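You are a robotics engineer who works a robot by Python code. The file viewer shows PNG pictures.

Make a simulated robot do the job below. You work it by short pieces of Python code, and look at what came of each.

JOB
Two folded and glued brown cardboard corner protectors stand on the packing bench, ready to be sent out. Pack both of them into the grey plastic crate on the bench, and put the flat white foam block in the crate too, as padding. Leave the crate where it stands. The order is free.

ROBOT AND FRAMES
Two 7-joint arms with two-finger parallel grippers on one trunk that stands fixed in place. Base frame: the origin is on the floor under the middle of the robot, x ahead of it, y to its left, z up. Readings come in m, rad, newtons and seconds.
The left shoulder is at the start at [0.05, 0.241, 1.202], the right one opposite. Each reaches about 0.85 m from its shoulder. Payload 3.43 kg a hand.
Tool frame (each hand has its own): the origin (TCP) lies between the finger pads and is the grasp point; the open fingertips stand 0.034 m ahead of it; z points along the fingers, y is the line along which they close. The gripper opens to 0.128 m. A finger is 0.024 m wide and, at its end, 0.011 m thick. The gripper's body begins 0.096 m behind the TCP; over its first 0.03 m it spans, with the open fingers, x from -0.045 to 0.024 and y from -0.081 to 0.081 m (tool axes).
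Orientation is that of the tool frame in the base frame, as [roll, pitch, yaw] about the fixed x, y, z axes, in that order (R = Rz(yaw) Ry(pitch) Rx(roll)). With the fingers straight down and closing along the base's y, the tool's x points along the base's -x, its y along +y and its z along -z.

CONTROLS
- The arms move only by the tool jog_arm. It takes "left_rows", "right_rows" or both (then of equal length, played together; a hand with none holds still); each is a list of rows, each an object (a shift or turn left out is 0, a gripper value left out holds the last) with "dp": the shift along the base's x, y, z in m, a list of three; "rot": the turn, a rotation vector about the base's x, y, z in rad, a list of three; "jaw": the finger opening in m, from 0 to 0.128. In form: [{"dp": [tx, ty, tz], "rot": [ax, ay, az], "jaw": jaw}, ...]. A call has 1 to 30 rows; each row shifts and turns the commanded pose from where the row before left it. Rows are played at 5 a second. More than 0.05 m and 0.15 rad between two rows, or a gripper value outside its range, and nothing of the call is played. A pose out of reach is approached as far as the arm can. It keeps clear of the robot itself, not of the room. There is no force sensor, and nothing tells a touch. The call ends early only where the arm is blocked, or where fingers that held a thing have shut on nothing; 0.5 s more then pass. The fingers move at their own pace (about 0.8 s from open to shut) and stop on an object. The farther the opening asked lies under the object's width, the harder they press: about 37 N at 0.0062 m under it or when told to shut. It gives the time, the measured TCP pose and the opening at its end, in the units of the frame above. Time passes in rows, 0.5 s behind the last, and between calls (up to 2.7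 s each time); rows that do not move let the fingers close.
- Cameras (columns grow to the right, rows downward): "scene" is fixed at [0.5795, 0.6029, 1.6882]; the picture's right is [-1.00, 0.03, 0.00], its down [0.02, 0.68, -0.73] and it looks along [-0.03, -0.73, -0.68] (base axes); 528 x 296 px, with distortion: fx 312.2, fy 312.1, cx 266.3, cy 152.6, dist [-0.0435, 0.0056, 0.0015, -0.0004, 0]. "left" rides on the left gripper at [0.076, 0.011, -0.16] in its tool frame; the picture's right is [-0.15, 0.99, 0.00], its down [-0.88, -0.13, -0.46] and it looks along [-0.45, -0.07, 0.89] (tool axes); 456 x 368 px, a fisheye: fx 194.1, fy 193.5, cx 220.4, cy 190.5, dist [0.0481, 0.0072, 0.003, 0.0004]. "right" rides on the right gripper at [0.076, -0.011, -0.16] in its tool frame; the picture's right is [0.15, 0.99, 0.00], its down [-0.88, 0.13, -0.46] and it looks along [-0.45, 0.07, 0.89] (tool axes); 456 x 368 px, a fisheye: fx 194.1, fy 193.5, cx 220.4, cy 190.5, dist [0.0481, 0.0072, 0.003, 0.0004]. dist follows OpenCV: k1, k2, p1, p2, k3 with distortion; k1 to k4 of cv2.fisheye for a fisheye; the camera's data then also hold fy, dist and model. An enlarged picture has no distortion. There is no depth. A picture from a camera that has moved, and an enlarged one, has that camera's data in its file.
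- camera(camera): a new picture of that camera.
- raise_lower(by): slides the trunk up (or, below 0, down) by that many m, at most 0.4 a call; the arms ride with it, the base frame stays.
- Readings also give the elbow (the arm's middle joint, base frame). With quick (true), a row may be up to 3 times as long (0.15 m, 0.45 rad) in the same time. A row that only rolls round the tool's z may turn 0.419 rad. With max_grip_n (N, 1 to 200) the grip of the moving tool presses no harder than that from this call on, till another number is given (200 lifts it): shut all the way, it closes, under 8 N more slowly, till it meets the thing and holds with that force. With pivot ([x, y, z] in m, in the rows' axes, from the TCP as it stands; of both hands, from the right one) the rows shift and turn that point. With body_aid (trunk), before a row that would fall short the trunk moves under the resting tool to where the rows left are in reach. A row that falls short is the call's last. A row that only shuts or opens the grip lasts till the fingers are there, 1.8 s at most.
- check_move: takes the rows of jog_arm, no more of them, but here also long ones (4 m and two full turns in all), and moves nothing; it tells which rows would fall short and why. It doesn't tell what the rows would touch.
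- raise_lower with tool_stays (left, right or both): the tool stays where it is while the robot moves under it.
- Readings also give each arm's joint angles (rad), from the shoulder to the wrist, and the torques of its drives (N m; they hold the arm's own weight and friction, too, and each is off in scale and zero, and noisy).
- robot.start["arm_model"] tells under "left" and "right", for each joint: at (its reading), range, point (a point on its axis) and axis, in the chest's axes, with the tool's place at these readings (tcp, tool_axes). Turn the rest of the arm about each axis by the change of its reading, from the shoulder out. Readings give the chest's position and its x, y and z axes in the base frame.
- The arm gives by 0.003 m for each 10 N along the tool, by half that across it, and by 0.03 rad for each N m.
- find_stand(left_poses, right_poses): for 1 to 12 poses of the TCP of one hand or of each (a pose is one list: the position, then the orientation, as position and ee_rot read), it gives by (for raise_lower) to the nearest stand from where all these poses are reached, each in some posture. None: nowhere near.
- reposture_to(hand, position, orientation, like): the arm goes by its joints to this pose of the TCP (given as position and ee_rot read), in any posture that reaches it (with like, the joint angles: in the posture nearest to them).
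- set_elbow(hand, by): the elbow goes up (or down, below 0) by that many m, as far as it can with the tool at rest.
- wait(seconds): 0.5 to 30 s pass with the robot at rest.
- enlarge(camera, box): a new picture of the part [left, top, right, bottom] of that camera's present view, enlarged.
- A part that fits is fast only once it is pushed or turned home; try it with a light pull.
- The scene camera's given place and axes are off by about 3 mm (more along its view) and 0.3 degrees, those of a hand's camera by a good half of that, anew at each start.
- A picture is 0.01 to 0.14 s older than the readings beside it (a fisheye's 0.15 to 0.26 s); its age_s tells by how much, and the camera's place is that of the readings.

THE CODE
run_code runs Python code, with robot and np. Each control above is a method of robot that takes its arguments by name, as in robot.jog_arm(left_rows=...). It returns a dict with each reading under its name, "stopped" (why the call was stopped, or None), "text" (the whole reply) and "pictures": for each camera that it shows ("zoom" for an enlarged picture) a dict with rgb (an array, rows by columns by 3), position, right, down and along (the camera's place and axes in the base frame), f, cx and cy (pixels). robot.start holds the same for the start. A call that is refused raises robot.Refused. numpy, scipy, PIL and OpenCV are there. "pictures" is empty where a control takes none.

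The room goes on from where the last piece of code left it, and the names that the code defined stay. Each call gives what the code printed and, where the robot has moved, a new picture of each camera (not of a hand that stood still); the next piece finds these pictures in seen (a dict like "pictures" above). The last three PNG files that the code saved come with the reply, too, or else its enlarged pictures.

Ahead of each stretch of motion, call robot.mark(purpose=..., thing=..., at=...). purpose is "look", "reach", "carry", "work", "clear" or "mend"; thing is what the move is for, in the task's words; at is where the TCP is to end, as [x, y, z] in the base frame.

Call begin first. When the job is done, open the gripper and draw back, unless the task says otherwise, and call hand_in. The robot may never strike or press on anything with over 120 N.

Request:
begin()

```text
The code runs in /workdir/runs/start0.
time: 0.0
left_position: [0.3055, 0.0253, 1.3184]
left_ee_rot: [-3.14, -0.003, -3.141]
left_gripper_width: 0.1278
left_joint angles: [2.314, 0.22, -1.29, 1.443, -0.827, 2.011, -1.634]
left_joint torques: [9.87, 1.7, 4.63, -1.46, -0.02, 0.05, 0.12]
left_elbow: [0.2714, 0.2898, 1.4137]
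right_position: [0.275, -0.252, 1.262]
right_ee_rot: [-3.14, -0.001, -3.141]
right_gripper_width: 0.128
right_joint angles: [0.028, 2.358, 0.7, 1.969, -0.557, 1.735, -2.361]
right_joint torques: [2.84, 4.45, 3.67, -5.49, 0.03, 0.03, 0.04]
right_elbow: [0.0608, -0.4512, 1.4311]
trunk travel left (down, up): [-0.373, 0.028]
chest position: [0.0001, -0.0001, 1.2014]
chest axes: [[1.0, 0.0, 0.0], [0.0, 1.0, 0.0], [0.0, 0.0, 1.0]]
at 0 s; pictures: scene, right, left
```

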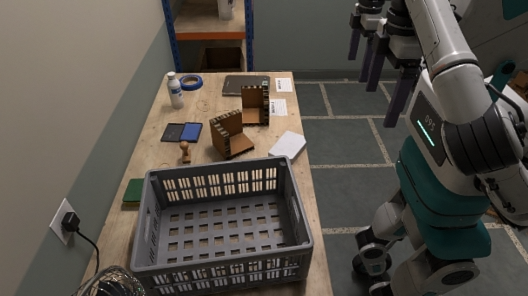

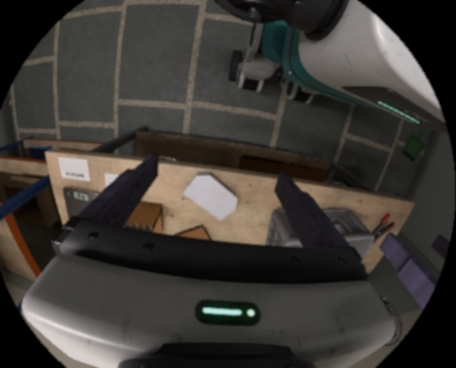

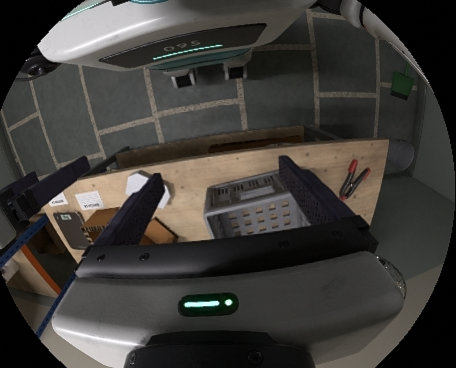

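```python
import json
print({k:(v if k not in('pictures',) else None) for k,v in robot.start.items()})
for c,p in robot.start['pictures'].items():
    print(c,{k:v for k,v in p.items() if k!='rgb'})
z1=robot.enlarge(camera='scene',box=[190,70,320,170])
print({k:v for k,v in z1['pictures']['zoom'].items() if k!='rgb'}, z1['pictures']['zoom']['rgb'].shape)
z2=robot.enlarge(camera='scene',box=[110,140,330,296])
```

```text
{'stopped': None, 'text': 'time: 0.0\nleft_position: [0.3055, 0.0253, 1.3184]\nleft_ee_rot: [-3.14, -0.003, -3.141]\nleft_gripper_width: 0.1278\nleft_joint angles: [2.314, 0.22, -1.29, 1.443, -0.827, 2.011, -1.634]\nleft_joint torques: [9.87, 1.7, 4.63, -1.46, -0.02, 0.05, 0.12]\nleft_elbow: [0.2714, 0.2898, 1.4137]\nright_position: [0.275, -0.252, 1.262]\nright_ee_rot: [-3.14, -0.001, -3.141]\nright_gripper_width: 0.128\nright_joint angles: [0.028, 2.358, 0.7, 1.969, -0.557, 1.735, -2.361]\nright_joint torques: [2.84, 4.45, 3.67, -5.49, 0.03, 0.03, 0.04]\nright_elbow: [0.0608, -0.4512, 1.4311]\ntrunk travel left (down, up): [-0.373, 0.028]\nchest position: [0.0001, -0.0001, 1.2014]\nchest axes: [[1.0, 0.0, 0.0], [0.0, 1.0, 0.0], [0.0, 0.0, 1.0]]', 'time': 0.0, 'left_position': [0.3055, 0.0253, 1.3184], 'left_ee_rot': [-3.14, -0.003, -3.141], 'left_gripper_width': 0.1278, 'left_joint angles': [2.314, 0.22, -1.29, 1.443, -0.827, 2.011, -1.634], 'left_joint torques': [9.87, 1.7, 4.63, -1.46, -0.02, 0.05, 0.12], 'left_elbow': [0.2714, 0.2898, 1.4137], 'right_position': [0.275, -0.252, 1.262], 'right_ee_rot': [-3.14, -0.001, -3.141], 'right_gripper_width': 0.128, 'right_joint angles': [0.028, 2.358, 0.7, 1.969, -0.557, 1.735, -2.361], 'right_joint torques': [2.84, 4.45, 3.67, -5.49, 0.03, 0.03, 0.04], 'right_elbow': [0.0608, -0.4512, 1.4311], 'trunk travel left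 (down, up)': [-0.373, 0.028], 'chest position': [0.0001, -0.0001, 1.2014], 'chest axes': [[1.0, 0.0, 0.0], [0.0, 1.0, 0.0], [0.0, 0.0, 1.0]], 'pictures': None, 'arm_model': {'left': {'at': [2.31413, 0.22009, -1.29032, 1.44356, -0.82746, 2.00992, -1.6345], 'range': [[-1.15192, 2.96706], [-0.40143, 2.56563], [-2.56563, 2.56563], [0.03491, 2.51327], [-2.86234, 2.86234], [-2.00713, 2.00713], [-3.00197, 3.00197]], 'point': [[0.05, 0.1768, 0.0], [0.05, 0.2412, 0.0], [0.1168, 0.2615, 0.0614], [0.2721, 0.2901, 0.2116], [0.292, 0.2102, 0.2648], [0.304, 0.0261, 0.3519], [0.3039, 0.026, 0.2969]], 'axis': [[0.0, -1.0, 0.0], [-0.6767, 0.0, 0.7362], [-0.7184, -0.2184, -0.6604], [0.6948, -0.2702, -0.6665], [-0.0586, 0.9024, -0.4269], [0.9979, 0.0643, -0.001], [0.0009, 0.002, 1.0]], 'slides': [False, False, False, False, False, False, False], 'tcp': [0.3038, 0.0256, 0.1159], 'tool_axes': [[-1.0, -0.0007, 0.0009], [-0.0007, 1.0, -0.002], [-0.0009, -0.002, -1.0]]}, 'right': {'at': [0.02862, 2.35794, 0.69935, 1.96925, -0.55676, 1.73521, -2.36126], 'range': [[-1.15192, 2.96706], [-0.40143, 2.56563], [-2.56563, 2.56563], [0.03491, 2.51327], [-2.86234, 2.86234], [-2.00713, 2.00713], [-3.00197, 3.00197]], 'point': [[0.05, -0.1767, 0.0], [0.05, -0.2411, 0.0], [0.0481, -0.3068, 0.0659], [0.0588, -0.4508, 0.229], [0.1315, -0.3937, 0.2615], [0.2745, -0.252, 0.295], [0.2745, -0.252, 0.24]], 'axis': [[0.0, -1.0, 0.0], [-0.9996, 0.0, -0.0286], [-0.0203, -0.7058, 0.7081], [-0.659, 0.542, 0.5215], [0.7008, 0.6942, 0.164], [-0.7038, 0.7104, 0.0002], [0.0, 0.0004, -1.0]], 'slides': [False, False, False, False, False, False, False], 'tcp': [0.2745, -0.252, 0.059], 'tool_axes': [[-1.0, -0.0003, 0.0], [-0.0003, 1.0, 0.0004], [0.0, 0.0004, -1.0]]}}}
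scene {'position': array([0.5795, 0.6029, 1.6882]), 'right': array([-0.9994,  0.0343,  0.    ]), 'down': array([ 0.0234,  0.6818, -0.7311]), 'along': array([-0.0251, -0.7307, -0.6822]), 'f': 312.2, 'cx': 266.3, 'cy': 152.6, 'fy': 312.1, 'dist': array([-0.0435,  0.0056,  0.0015, -0.0004,  0.    ]), 'model': 'radial', 'age_s': 0.035}
right {'position': array([ 0.1987, -0.2626,  1.421 ]), 'right': array([-1.444e-01,  9.895e-01,  9.000e-04]), 'down': array([0.8807, 0.1282, 0.4561]), 'along': array([ 0.4512,  0.0667, -0.89  ]), 'f': 194.1, 'cx': 220.4, 'cy': 190.5, 'fy': 193.5, 'dist': array([0.0481, 0.0072, 0.003 , 0.0004]), 'model': 'fisheye', 'age_s': 0.242}
left {'position': array([0.2272, 0.0384, 1.4771]), 'right': array([ 0.1469,  0.9891, -0.0022]), 'down': array([ 0.8807, -0.1298,  0.4554]), 'along': array([ 0.4501, -0.0689, -0.8903]), 'f': 194.1, 'cx': 220.4, 'cy': 190.5, 'fy': 193.5, 'dist': array([0.0481, 0.0072, 0.003 , 0.0004]), 'model': 'fisheye', 'age_s': 0.194}
{'position': array([0.5795, 0.6029, 1.6882]), 'right': array([-0.9994,  0.0343,  0.    ]), 'down': array([ 0.0234,  0.6818, -0.7311]), 'along': array([-0.0251, -0.7307, -0.6822]), 'f': 918.8, 'cx': 297.3, 'cy': 244.7, 'age_s': 0.035} (296, 528, 3)
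at 0 s; pictures: 002_zoom.png, 003_zoom.png
```

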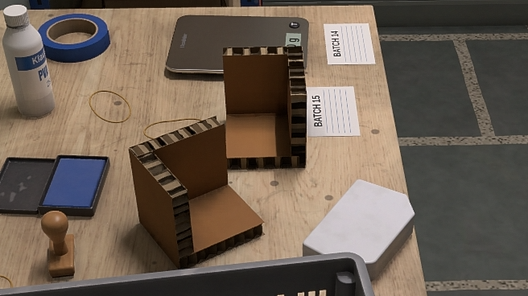

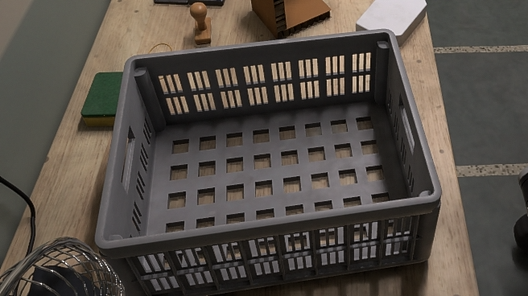

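```python
from PIL import Image, ImageDraw
import cv2
Z={}
def zoom(name,cam,box,scale=2):
    p=robot.enlarge(camera=cam,box=box)['pictures']['zoom']
    Z[name]=p
    im=Image.fromarray(p['rgb']); im=im.resize((im.width*scale,im.height*scale),Image.LANCZOS); im.save(name+'.png')
    print(name,p['rgb'].shape,{k:v for k,v in p.items() if k in('f','cx','cy','position','along','right','down')})
    return p
zoom('sA','scene',[200,100,270,165])
zoom('sB','scene',[225,78,295,130])
zoom('sF','scene',[255,122,320,168])
```

```text
sA (296, 528, 3) {'position': array([0.5795, 0.6029, 1.6882]), 'right': array([-0.9994,  0.0343,  0.    ]), 'down': array([ 0.0234,  0.6818, -0.7311]), 'along': array([-0.0251, -0.7307, -0.6822]), 'f': 1418.3, 'cx': 406.4, 'cy': 239.8}
sB (296, 528, 3) {'position': array([0.5795, 0.6029, 1.6882]), 'right': array([-0.9994,  0.0343,  0.    ]), 'down': array([ 0.0234,  0.6818, -0.7311]), 'along': array([-0.0251, -0.7307, -0.6822]), 'f': 1765.7, 'cx': 299.7, 'cy': 424.0}
sF (296, 528, 3) {'position': array([0.5795, 0.6029, 1.6882]), 'right': array([-0.9994,  0.0343,  0.    ]), 'down': array([ 0.0234,  0.6818, -0.7311]), 'along': array([-0.0251, -0.7307, -0.6822]), 'f': 2002.7, 'cx': 127.6, 'cy': 197.0}
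at 0 s; pictures: sA.png, sB.png, sF.png
```

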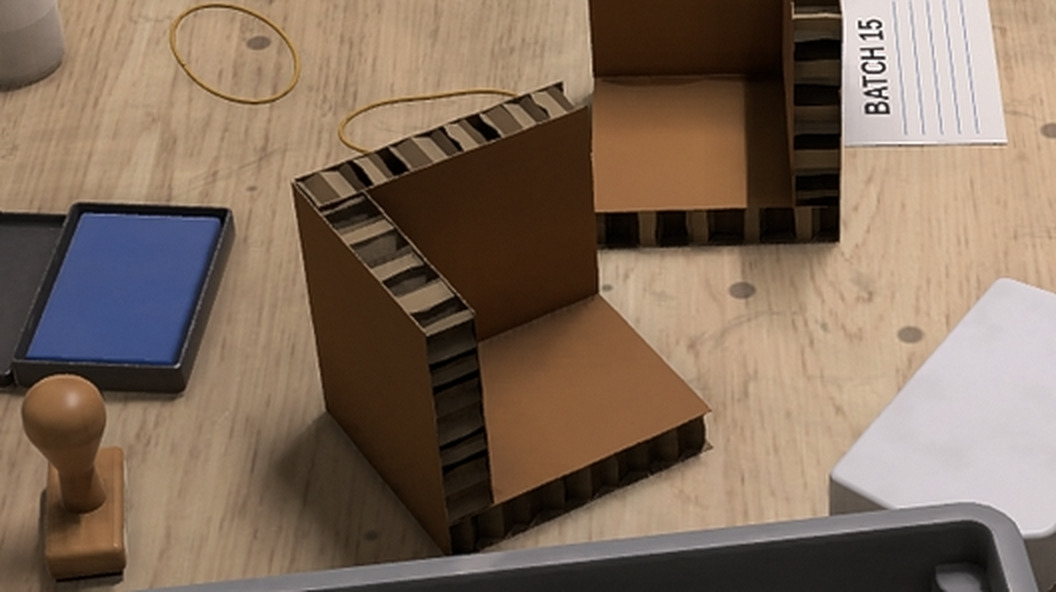

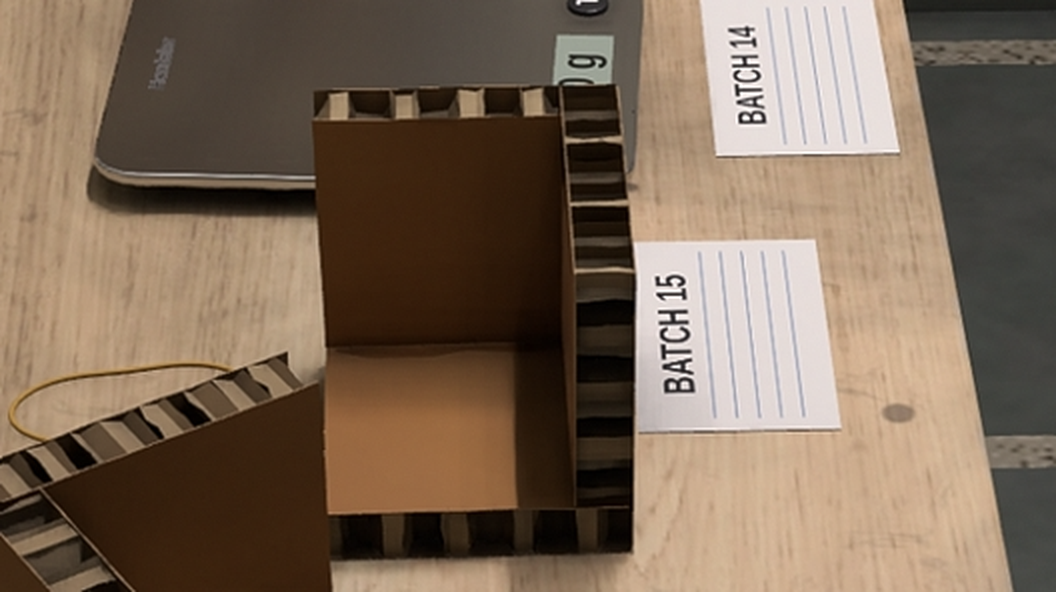

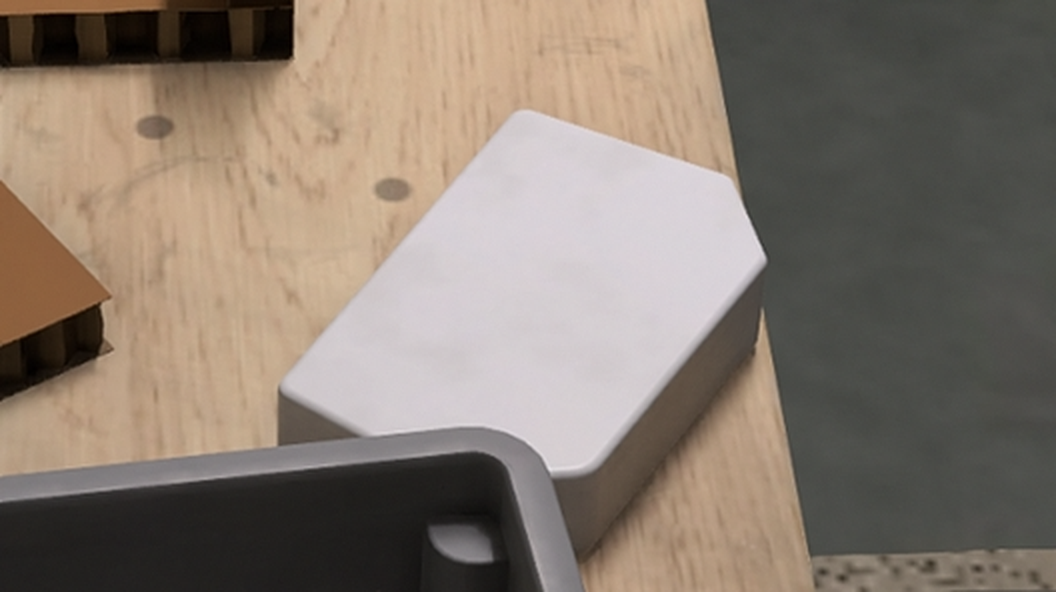

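```python
zoom('rF','right',[150,150,270,250])
zoom('rB','right',[45,140,185,250])
zoom('lC','left',[195,155,315,250])
```

```text
rF (456, 456, 3) {'position': array([ 0.1987, -0.2626,  1.421 ]), 'right': array([-1.444e-01,  9.895e-01,  9.000e-04]), 'down': array([0.8807, 0.1282, 0.4561]), 'along': array([ 0.4512,  0.0667, -0.89  ]), 'f': 695.3, 'cx': 269.5, 'cy': 190.1}
rB (456, 456, 3) {'position': array([ 0.1987, -0.2626,  1.421 ]), 'right': array([-1.444e-01,  9.895e-01,  9.000e-04]), 'down': array([0.8807, 0.1282, 0.4561]), 'along': array([ 0.4512,  0.0667, -0.89  ]), 'f': 439.0, 'cx': 536.6, 'cy': 213.3}
lC (456, 456, 3) {'position': array([0.2272, 0.0384, 1.4771]), 'right': array([ 0.1469,  0.9891, -0.0022]), 'down': array([ 0.8807, -0.1298,  0.4554]), 'along': array([ 0.4501, -0.0689, -0.8903]), 'f': 676.6, 'cx': 91.4, 'cy': 180.2}
at 0 s; pictures: rF.png, rB.png, lC.png
```

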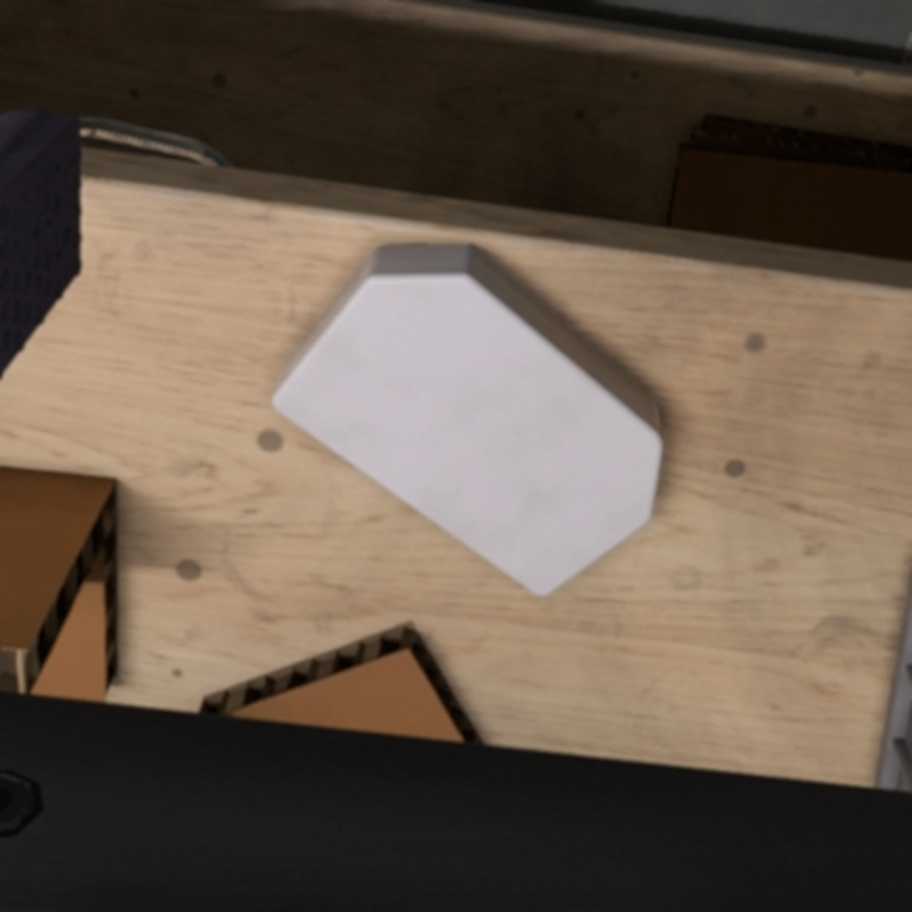

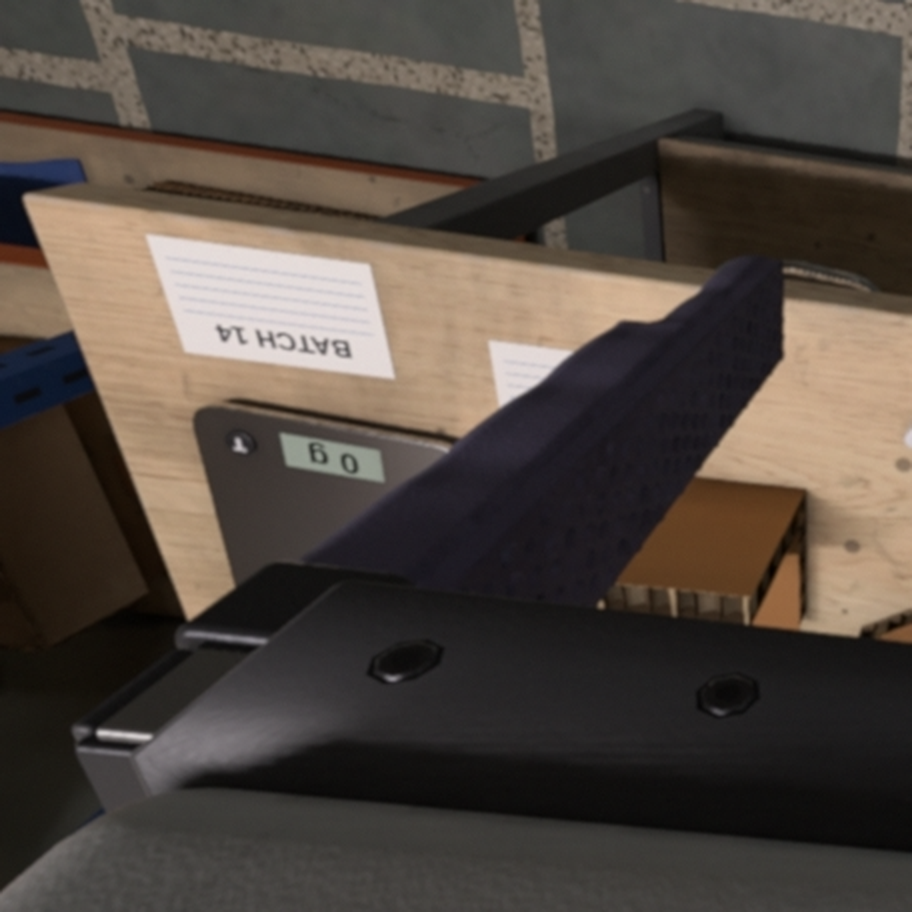

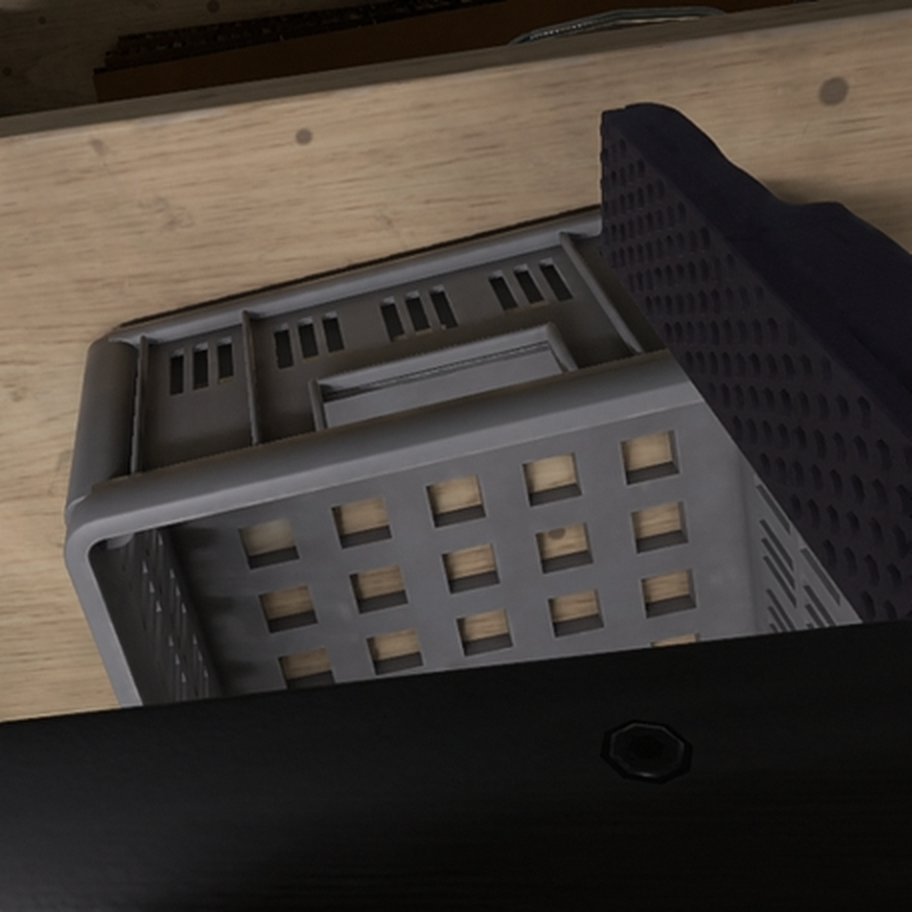

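```python
def ray(name,u,v,s=2):
    p=Z[name]; u=(u+.5)/s-.5; v=(v+.5)/s-.5
    d=p['along']+p['right']*(u-p['cx'])/p['f']+p['down']*(v-p['cy'])/p['f']
    return np.array(p['position']),d/np.linalg.norm(d)
def tri(*obs):
    A=np.zeros((3,3));b=np.zeros(3);R=[ray(*o) for o in obs]
    for o,d in R:
        M=np.eye(3)-np.outer(d,d);A+=M;b+=M@o
    X=np.linalg.solve(A,b)
    return X.round(4),[round(float(np.linalg.norm(np.cross(X-o,d))),4) for o,d in R]
def onz(name,u,v,z,s=2):
    o,d=ray(name,u,v,s);return (o+d*(z-o[2])/d[2]).round(4)
def proj(name,X,s=2):
    p=Z[name];d=np.array(X)-p['position'];w=d@p['along']
    return ((p['cx']+p['f']*(d@p['right'])/w+.5)*s-.5,(p['cy']+p['f']*(d@p['down'])/w+.5)*s-.5)
print('knot1',tri(('sF',392,189),('rF',270,440)))
print('knot2',tri(('sF',154,126),('rF',188,569)))
print('foam c1',tri(('sF',522,108),('rF',272,402)))
print('foam c2',tri(('sF',729,177),('rF',371,277)))
print('foam c3',tri(('sF',767,261),('rF',470,275)))
print('foam c4',tri(('sF',592,472),('rF',661,441)))
print('foam c6',tri(('sF',279,388),('rF',541,597)))
print('A floor corner top',tri(('sA',711,411),('rF',410,646)))
print('A floor corner bot',tri(('sA',712,447),('rF',411,623)))
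print('B bottom',tri(('sB',632,551),('rF',117,479)))
print('B top',tri(('sB',634,270),('rF',22,650)))
print('batch14',tri(('sB',900,152),('rB',371,264)),tri(('sB',716,156),('rB',395,378)))
```

```text
knot1 (array([ 0.5067, -0.3335,  0.8998]), [0.0013, 0.0013])
knot2 (array([ 0.5788, -0.3662,  0.9001]), [0.0014, 0.0014])
foam c1 (array([ 0.4688, -0.3289,  0.9341]), [0.0014, 0.0014])
foam c2 (array([ 0.4105, -0.2952,  0.9333]), [0.001, 0.001])
foam c3 (array([ 0.4042, -0.2581,  0.9329]), [0.0012, 0.0012])
foam c4 (array([ 0.4635, -0.1729,  0.9339]), [0.0021, 0.0021])
foam c6 (array([ 0.5466, -0.2096,  0.9336]), [0.0019, 0.0019])
A floor corner top (array([ 0.592 , -0.2628,  0.9206]), [0.0008, 0.0008])
A floor corner bot (array([ 0.5929, -0.2633,  0.9013]), [0.0018, 0.0018])
B bottom (array([ 0.5346, -0.3978,  0.9013]), [0.0015, 0.0015])
B top (array([ 0.5345, -0.3998,  1.02  ]), [0.0016, 0.0016])
batch14 (array([ 0.4124, -0.6606,  0.9011]), [0.0013, 0.0013]) (array([ 0.4889, -0.6617,  0.9005]), [0.0017, 0.0017])
at 0 s; pictures: none, as the robot has not moved
```

```python
print('A top:')
for n,(u,v) in dict(outer=(292,181),far_end_out=(563,81),far_end_in=(591,105),inner=(369,194),near_end_out=(425,335),near_end_in=(474,315)).items(): print(n,onz('sA',u,v,1.02))
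print('A bottom',onz('sA',327,411,.9),onz('sA',448,555,.9),onz('sA',712,447,.9), 'floor',onz('sA',598,293,.92),onz('sA',493,504,.92))
print('B top:')
for n,(u,v) in dict(outer=(616,84),far_end_out=(314,88),far_end_in=(314,121),inner=(562,116),near_end_out=(634,269),near_end_in=(575,270)).items(): print(n,onz('sB',u,v,1.02))
print('B bottom',onz('sB',632,551,.9),onz('sB',330,559,.9),onz('sB',328,513,.92),onz('sB',326,347,.92))
print('foam')
for uv in [(272,402),(371,277),(470,275),(662,441),(651,518),(541,597)]: print(onz('rF',*uv,.934))
zoom('sC1','scene',[120,145,230,290])
zoom('sC2','scene',[225,145,330,290])
zoom('sW','scene',[100,60,340,296],3)
```

```text
A top:
outer [ 0.7519 -0.2903  1.02  ]
far_end_out [ 0.6485 -0.354   1.02  ]
far_end_in [ 0.6367 -0.3369  1.02  ]
inner [ 0.7212 -0.281   1.02  ]
near_end_out [ 0.694  -0.1953  1.02  ]
near_end_in [ 0.6767 -0.2062  1.02  ]
A bottom [ 0.7523 -0.2906  0.9   ] [ 0.6966 -0.2028  0.9   ] [ 0.5916 -0.2628  0.9   ] floor [ 0.6391 -0.3401  0.92  ] [ 0.6776 -0.2105  0.92  ]
B top:
outer [ 0.5352 -0.5171  1.02  ]
far_end_out [ 0.6442 -0.518   1.02  ]
far_end_in [ 0.6436 -0.4956  1.02  ]
inner [ 0.5553 -0.496   1.02  ]
near_end_out [ 0.5336 -0.3981  1.02  ]
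near_end_in [ 0.5535 -0.3982  1.02  ]
B bottom [ 0.5336 -0.3977  0.9   ] [ 0.642  -0.3968  0.9   ] [ 0.6417 -0.3977  0.92  ] [ 0.6447 -0.4998  0.92  ]
foam
[ 0.4703 -0.3297  0.934 ]
[ 0.4111 -0.2957  0.934 ]
[ 0.4049 -0.2586  0.934 ]
[ 0.4655 -0.1734  0.934 ]
[ 0.5022 -0.1711  0.934 ]
[ 0.5483 -0.2104  0.934 ]
sC1 (296, 528, 3) {'position': array([0.5795, 0.6029, 1.6882]), 'right': array([-0.9994,  0.0343,  0.    ]), 'down': array([ 0.0234,  0.6818, -0.7311]), 'along': array([-0.0251, -0.7307, -0.6822]), 'f': 628.0, 'cx': 449.8, 'cy': 15.5}
sC2 (296, 528, 3) {'position': array([0.5795, 0.6029, 1.6882]), 'right': array([-0.9994,  0.0343,  0.    ]), 'down': array([ 0.0234,  0.6818, -0.7311]), 'along': array([-0.0251, -0.7307, -0.6822]), 'f': 632.2, 'cx': 241.0, 'cy': 15.4}
sW (296, 528, 3) {'position': array([0.5795, 0.6029, 1.6882]), 'right': array([-0.9994,  0.0343,  0.    ]), 'down': array([ 0.0234,  0.6818, -0.7311]), 'along': array([-0.0251, -0.7307, -0.6822]), 'f': 384.7, 'cx': 322.4, 'cy': 116.1}
at 0 s; pictures: sC1.png, sC2.png, sW.png
```

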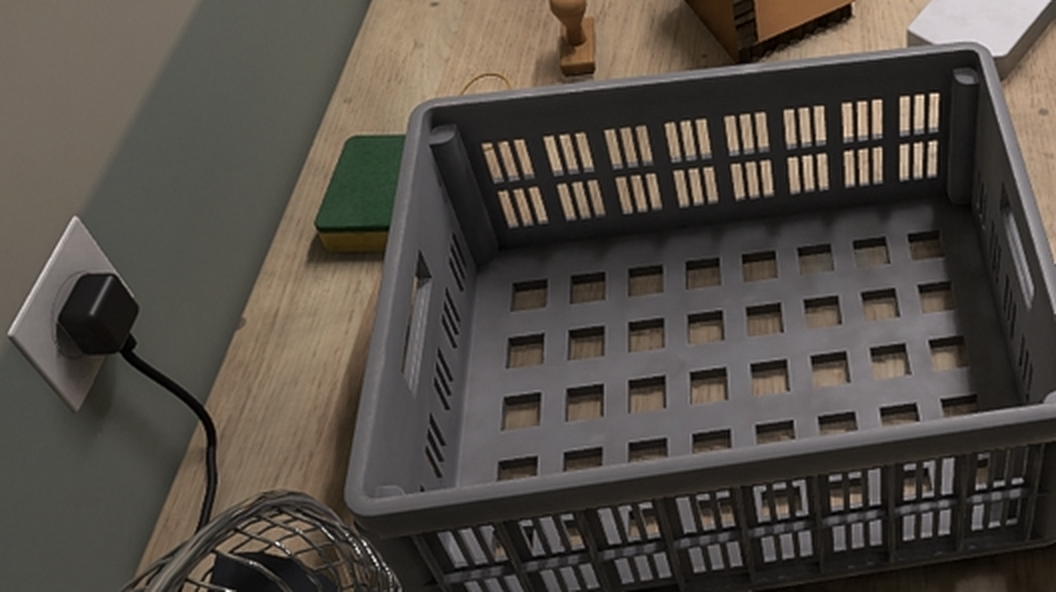

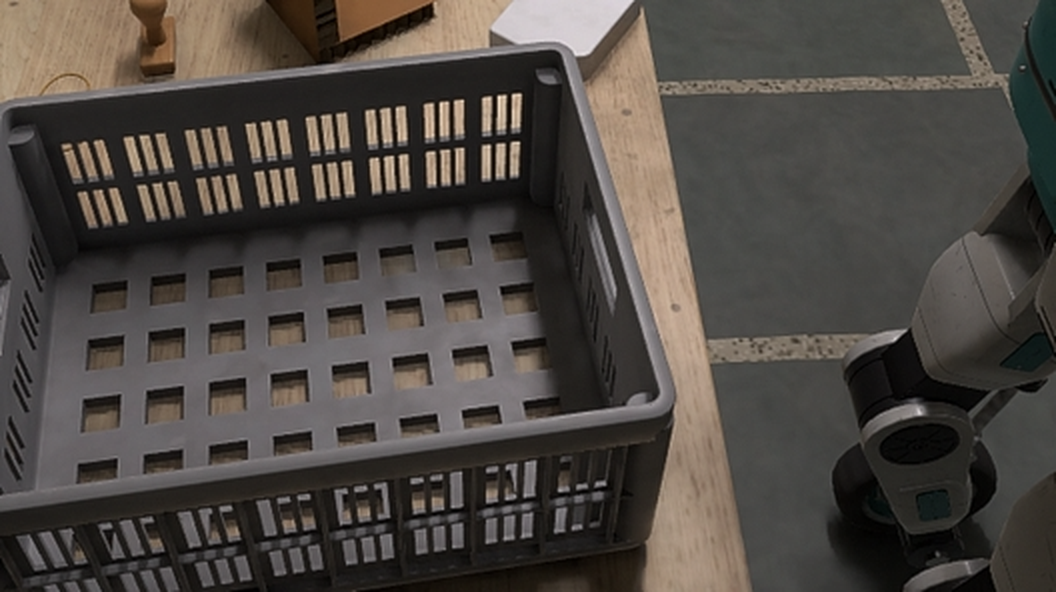

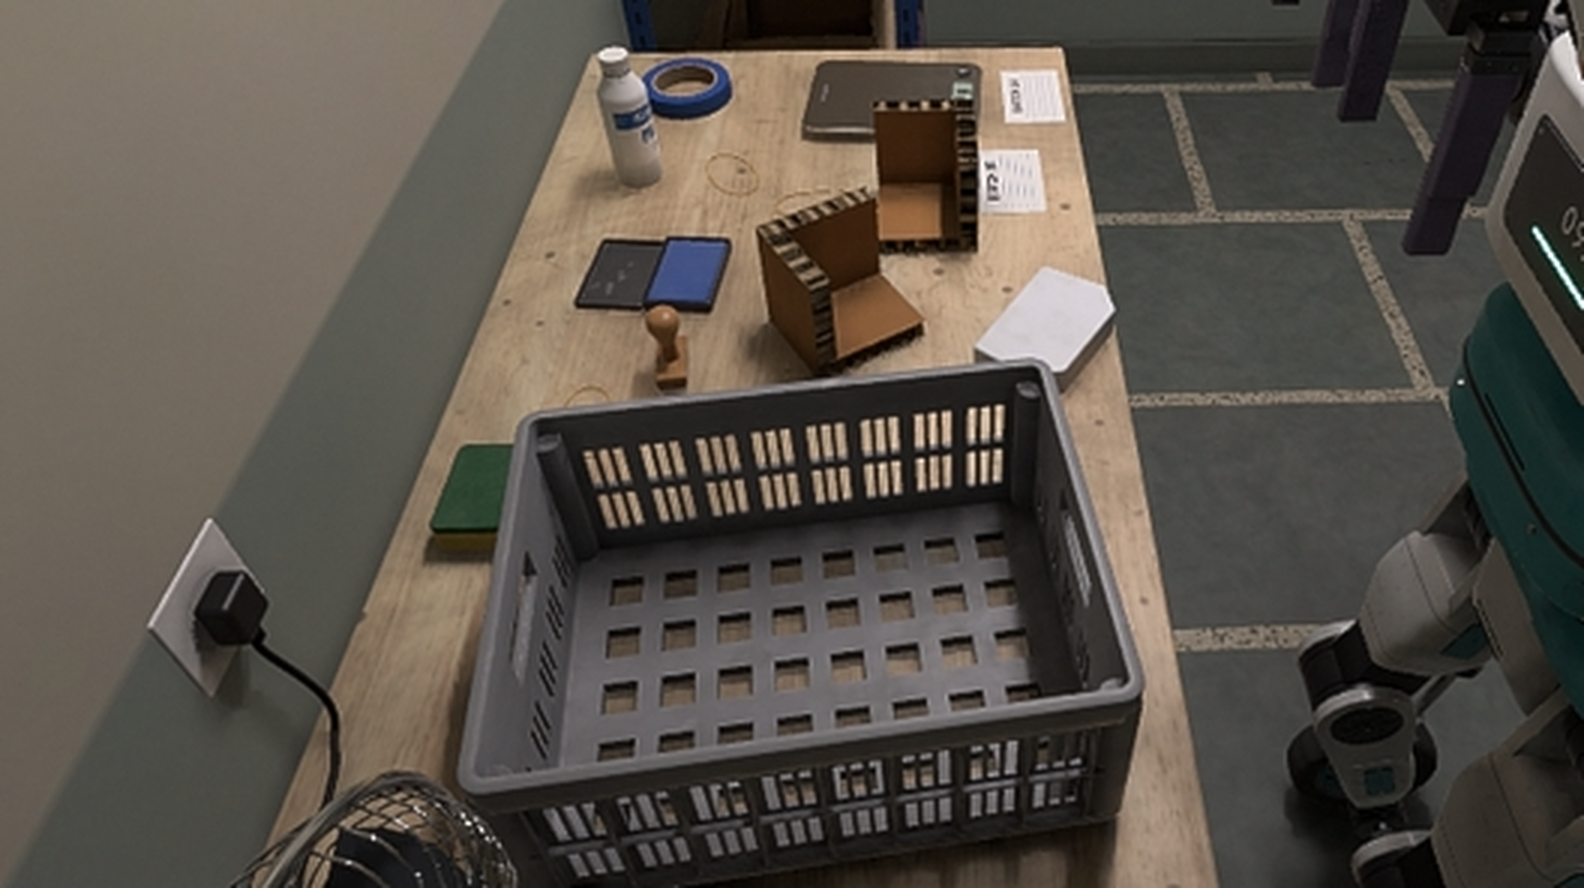

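```python
print(tri(('sF',500,457),('lC',89,546)))
print('post',tri(('sF',462,540),('lC',117,540)))
for z in (1.04,1.05,1.06):
    print(z,[onz('sW',u,v,z,3) for u,v in [(1042,368),(524,420),(470,778),(1131,686)]])
print('floor holes',[onz('sC1',u,v,.91) for u,v in [(528,296),(925,245),(518,467),(960,405)]])
print('l holes',[onz('lC',u,v,.91) for u,v in [(272,545),(362,523),(457,498),(553,478),(651,455)]])
print(tri(('sC1',925,245),('lC',272,545)),tri(('sC1',937,297),('lC',362,523)),tri(('sC1',948,353),('lC',457,498)))
print('floor corners',onz('sC1',478,265,.91),onz('sC1',972,205,.91))
print('bottom',onz('sC2',648,545,.9))
```

```text
(array([ 0.5031, -0.0381,  1.0691]), [0.0002, 0.0002])
post (array([ 0.5122, -0.0297,  1.0527]), [0.0011, 0.0011])
1.04 [array([ 0.4967, -0.0672,  1.04  ]), array([ 0.9014, -0.0231,  1.04  ]), array([0.8615, 0.2684, 1.04  ]), array([0.4642, 0.2215, 1.04  ])]
1.05 [array([ 0.498 , -0.0568,  1.05  ]), array([ 0.8964, -0.0135,  1.05  ]), array([0.8572, 0.2735, 1.05  ]), array([0.466 , 0.2274, 1.05  ])]
1.06 [array([ 0.4993, -0.0465,  1.06  ]), array([ 0.8914, -0.0038,  1.06  ]), array([0.8528, 0.2787, 1.06  ]), array([0.4678, 0.2332, 1.06  ])]
floor holes [array([0.8363, 0.047 , 0.91  ]), array([0.54  , 0.0103, 0.91  ]), array([0.8182, 0.1831, 0.91  ]), array([0.5226, 0.1476, 0.91  ])]
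l holes [array([0.6239, 0.0235, 0.91  ]), array([0.6172, 0.0697, 0.91  ]), array([0.6093, 0.1176, 0.91  ]), array([0.6045, 0.165 , 0.91  ]), array([0.5981, 0.2126, 0.91  ])]
(array([0.5566, 0.0395, 0.9767]), [0.022, 0.022]) (array([0.5519, 0.0808, 0.9733]), [0.0235, 0.0235]) (array([0.5476, 0.1233, 0.9692]), [0.0237, 0.0237])
floor corners [0.8792 0.0175 0.91  ] [ 0.5009 -0.0276  0.91  ]
bottom [0.4617 0.2413 0.9   ]
at 0 s; pictures: none, as the robot has not moved
```

```python
zoom('sG','scene',[330,0,528,140],3)
Image.fromarray(robot.start['pictures']['scene']['rgb']).resize((1584,888),Image.LANCZOS).save('s.png')
zoom('rL','right',[360,190,456,330])
```

```text
sG (296, 528, 3) {'position': array([0.5795, 0.6029, 1.6882]), 'right': array([-0.9994,  0.0343,  0.    ]), 'down': array([ 0.0234,  0.6818, -0.7311]), 'along': array([-0.0251, -0.7307, -0.6822]), 'f': 629.1, 'cx': -49.0, 'cy': 321.6}
rL (456, 456, 3) {'position': array([ 0.1987, -0.2626,  1.421 ]), 'right': array([-1.444e-01,  9.895e-01,  9.000e-04]), 'down': array([0.8807, 0.1282, 0.4561]), 'along': array([ 0.4512,  0.0667, -0.89  ]), 'f': 193.6, 'cx': 40.7, 'cy': 40.7}
at 0 s; pictures: sG.png, s.png, rL.png
```

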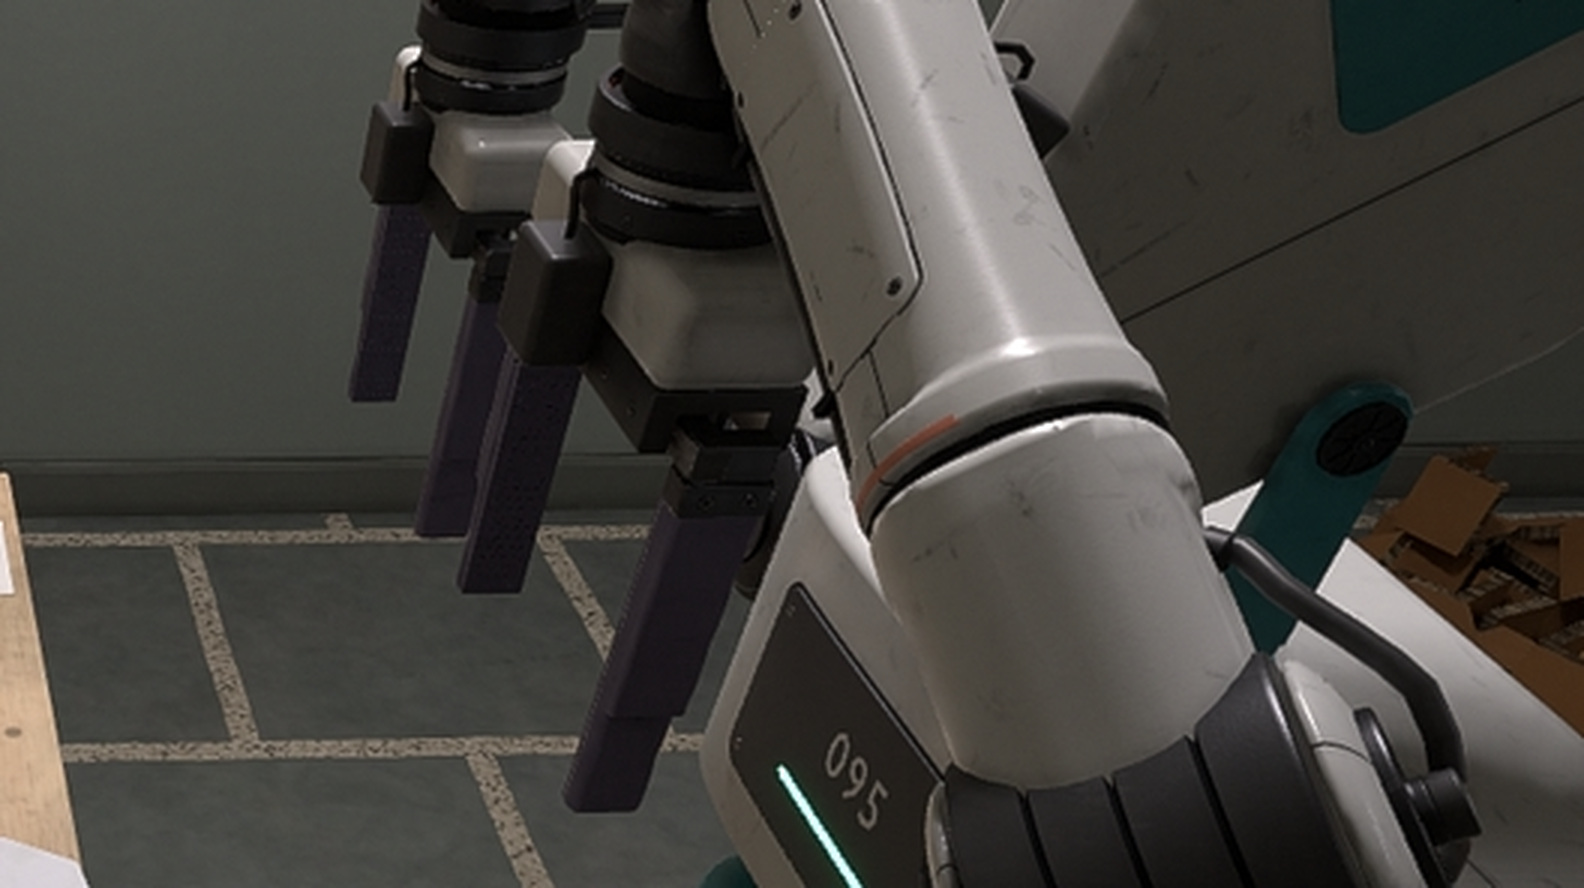

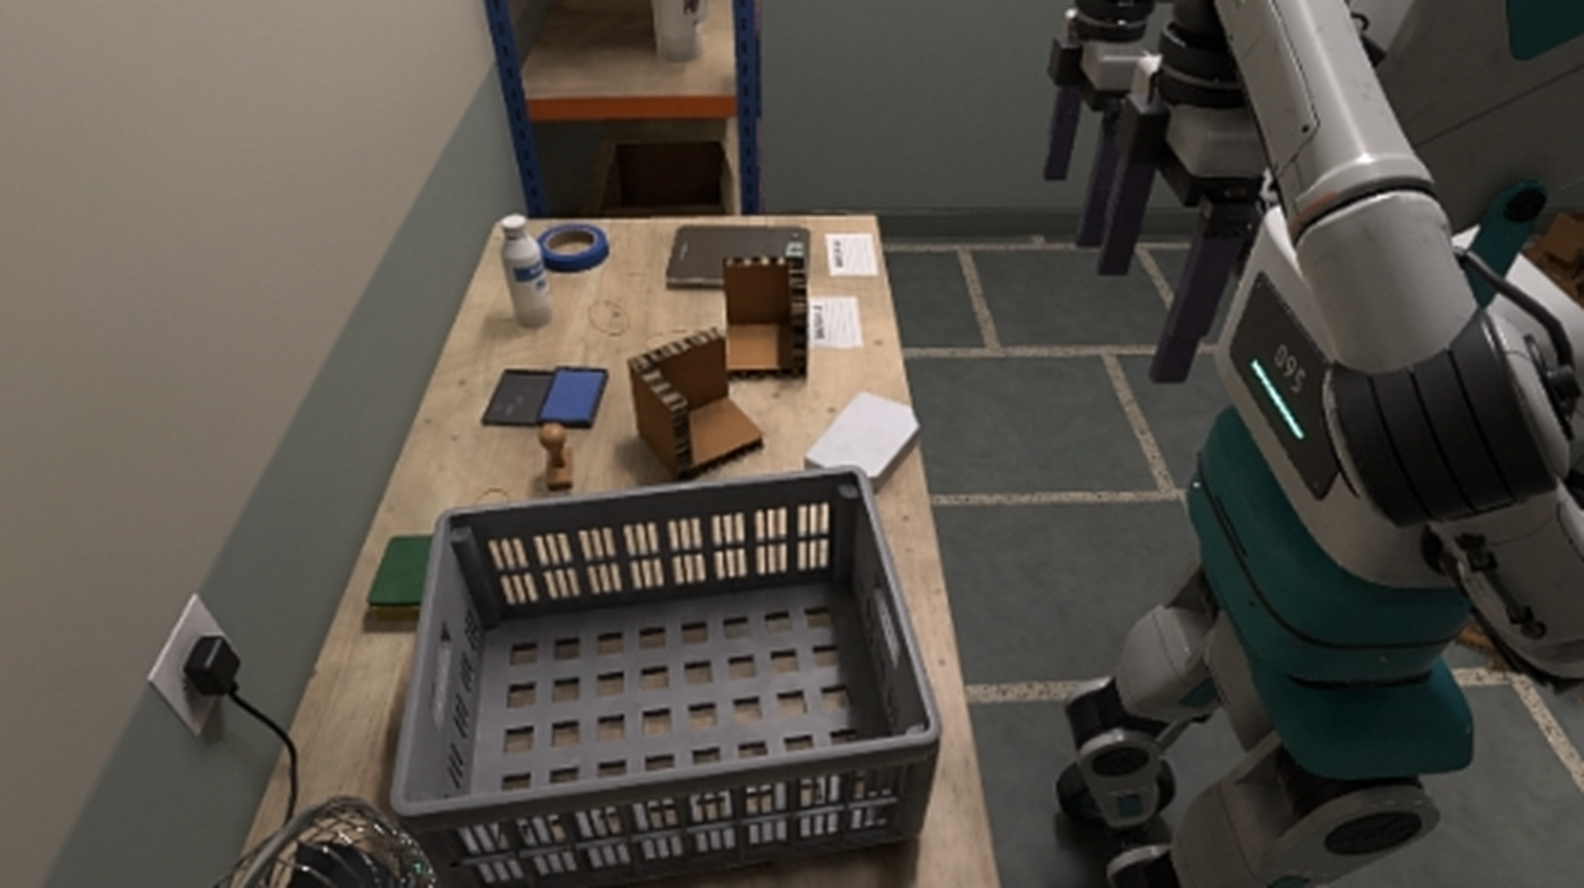

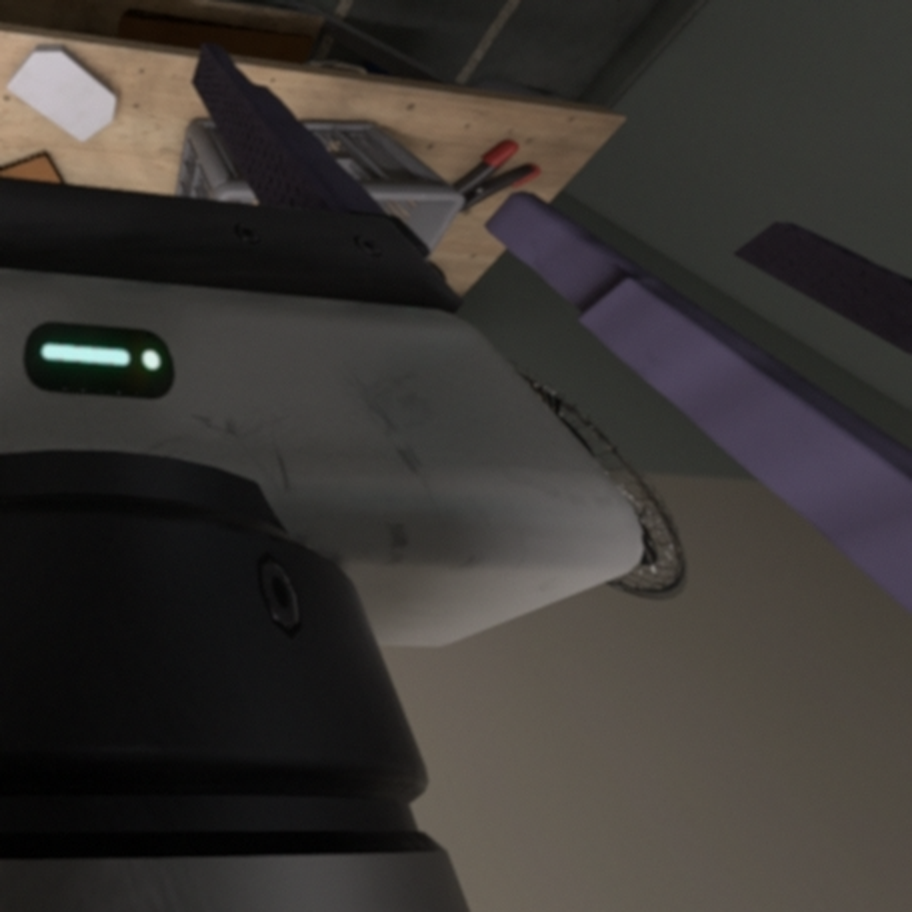

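```python
zoom('sC3','scene',[215,150,320,215])
zoom('sC4','scene',[220,205,325,268])
zoom('lC2','left',[222,195,296,240])
```

```text
sC3 (296, 528, 3) {'position': array([0.5795, 0.6029, 1.6882]), 'right': array([-0.9994,  0.0343,  0.    ]), 'down': array([ 0.0234,  0.6818, -0.7311]), 'along': array([-0.0251, -0.7307, -0.6822]), 'f': 1418.3, 'cx': 258.3, 'cy': 11.8}
sC4 (296, 528, 3) {'position': array([0.5795, 0.6029, 1.6882]), 'right': array([-0.9994,  0.0343,  0.    ]), 'down': array([ 0.0234,  0.6818, -0.7311]), 'along': array([-0.0251, -0.7307, -0.6822]), 'f': 1453.3, 'cx': 234.7, 'cy': -244.3}
lC2 (456, 456, 3) {'position': array([0.2272, 0.0384, 1.4771]), 'right': array([ 0.1469,  0.9891, -0.0022]), 'down': array([ 0.8807, -0.1298,  0.4554]), 'along': array([ 0.4501, -0.0689, -0.8903]), 'f': 1120.2, 'cx': -9.2, 'cy': 62.3}
at 0 s; pictures: sC3.png, sC4.png, lC2.png
```

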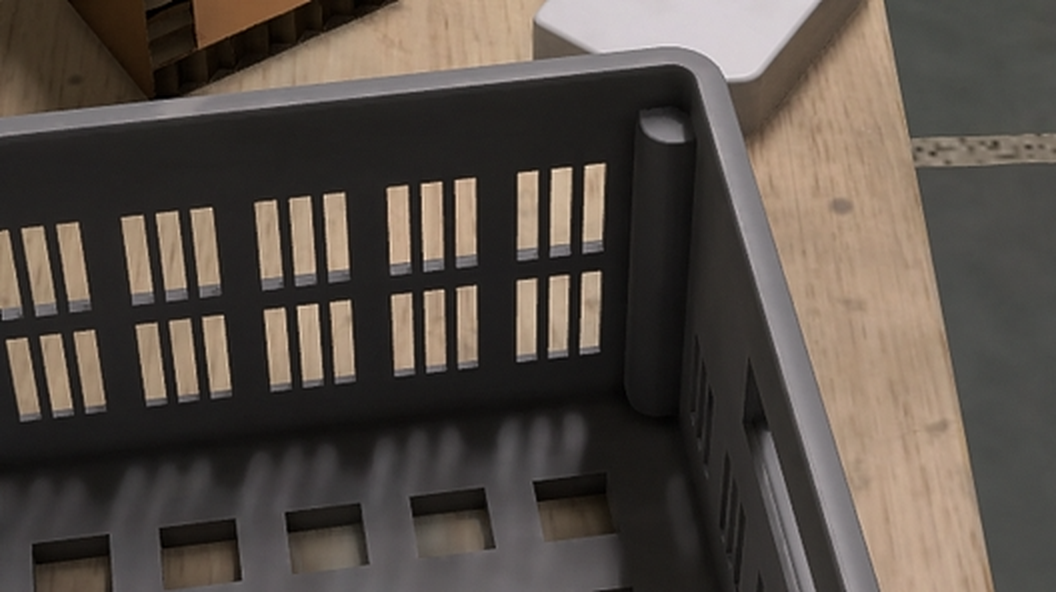

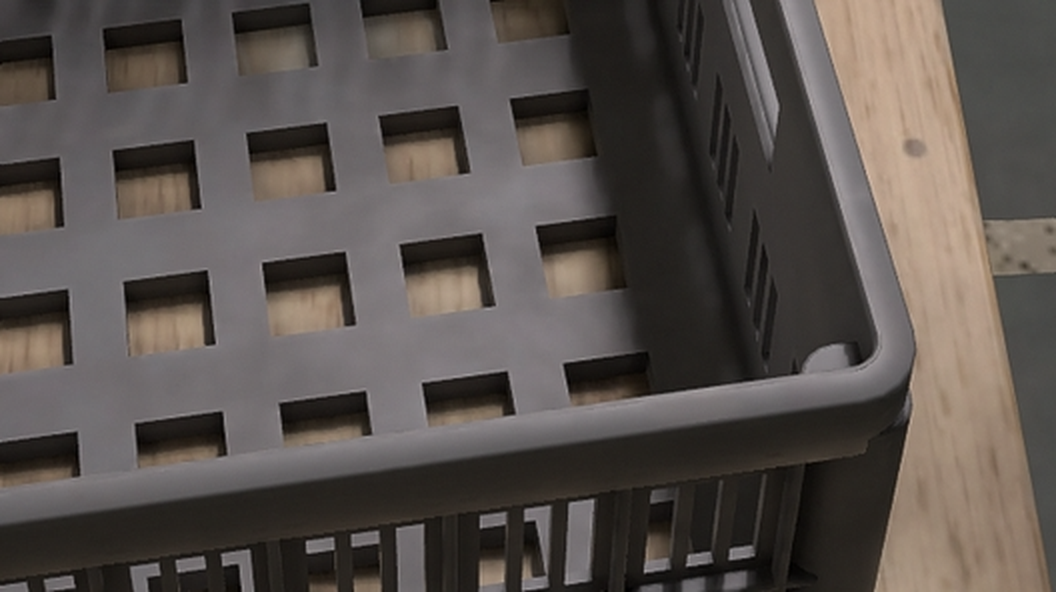

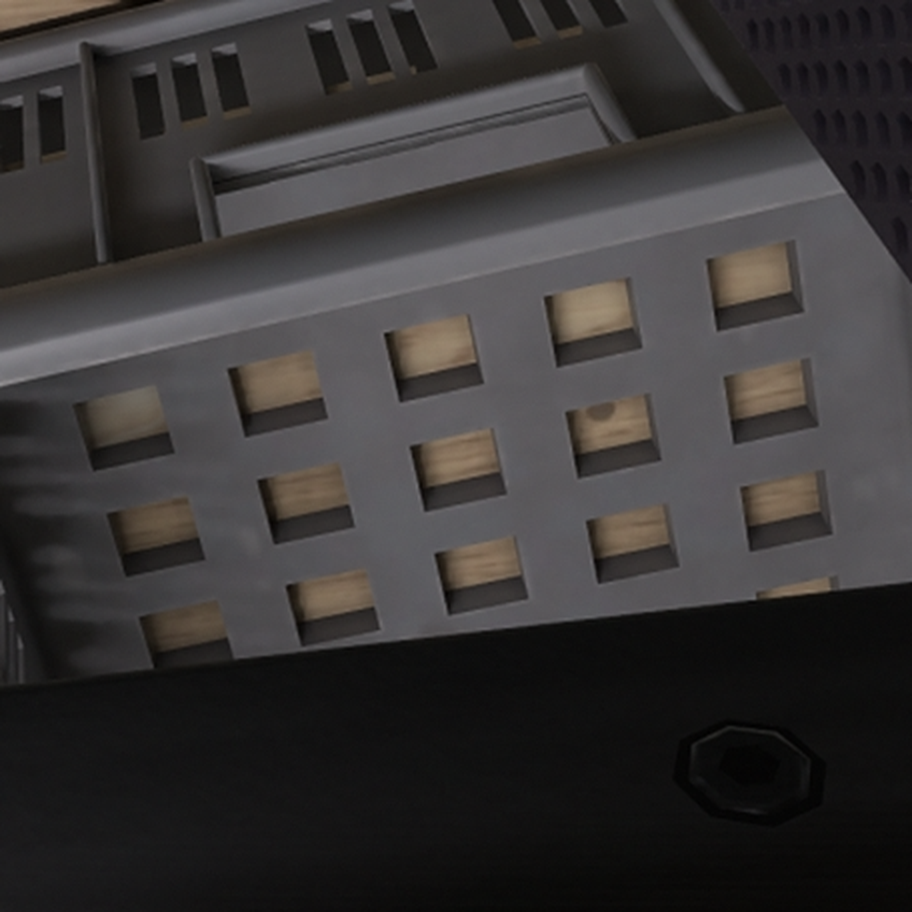

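```python
for a,b in [((346,251),(384,333)),((355,324),(469,313)),((268,336),(484,384)),((262,263),(398,402)),((327,123),(228,369)),((208,270),(410,447)),((130,357),(507,494))]:
    print(tri(('sC4',*a),('lC2',*b)))
# floor thickness
P=onz('sC4',262,263,.912);print(P,proj('sC4',P-[0,0,.012]))
zr=1.07
pts={'right_in':[onz('sC3',0,137,zr),onz('sC3',660,66,zr),onz('sC1',445,106,zr)],
'near_in':[onz('sC3',703,95,zr),onz('sC4',872,325,zr),onz('lC2',0,385,zr),onz('lC2',843,193,zr)],
'left_in':[onz('sC4',0,490,zr),onz('sC4',790,374,zr),onz('sC1',385,498,zr)],
'far_in':[onz('sC1',419,125,zr),onz('sC1',361,480,zr)]}
CY=np.radians(6.7);C0=np.array([.676,.123])
U=np.array([np.cos(CY),np.sin(CY)]);V=np.array([-U[1],U[0]])
def uv(P): d=np.array(P)[:2]-C0; return np.array([d@U,d@V]).round(4)
for k,v in pts.items(): print(k,[uv(p) for p in v])
print('floor edge',uv(onz('sC3',620,392,.912)),uv(onz('sC3',0,465,.912)),uv(onz('sC4',750,360,.912)),uv(onz('sC3',682,420,.912)),uv(onz('sC3',628,402,.912)))
```

```text
(array([0.6003, 0.1026, 0.9106]), [0.0004, 0.0004])
(array([0.5975, 0.128 , 0.9101]), [0.0006, 0.0006])
(array([0.6236, 0.1312, 0.9099]), [0.0007, 0.0007])
(array([0.6262, 0.1054, 0.9096]), [0.0003, 0.0003])
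(array([0.6062, 0.0554, 0.9107]), [0.0004, 0.0004])
(array([0.6426, 0.1078, 0.9105]), [0.0003, 0.0003])
(array([0.665 , 0.1366, 0.9101]), [0.0003, 0.0003])
[0.6262 0.1066 0.912 ] (np.float64(264.00662021137657), np.float64(284.36204285955694))
right_in [array([ 0.0245, -0.1408]), array([-0.1812, -0.1412]), array([ 0.1766, -0.1404])]
near_in [array([-0.192 , -0.1265]), array([-0.1919,  0.1301]), array([-0.1928, -0.0998]), array([-0.1933,  0.0811])]
left_in [array([0.0162, 0.1415]), array([-0.1695,  0.1398]), array([0.1762, 0.1417])]
far_in [array([ 0.1919, -0.125 ]), array([0.1901, 0.1296])]
floor edge [-0.1725 -0.1412] [ 0.0441 -0.1416] [-0.1919  0.0446] [-0.1916 -0.1257] [-0.1744 -0.1364]
at 0 s; pictures: none, as the robot has not moved
```

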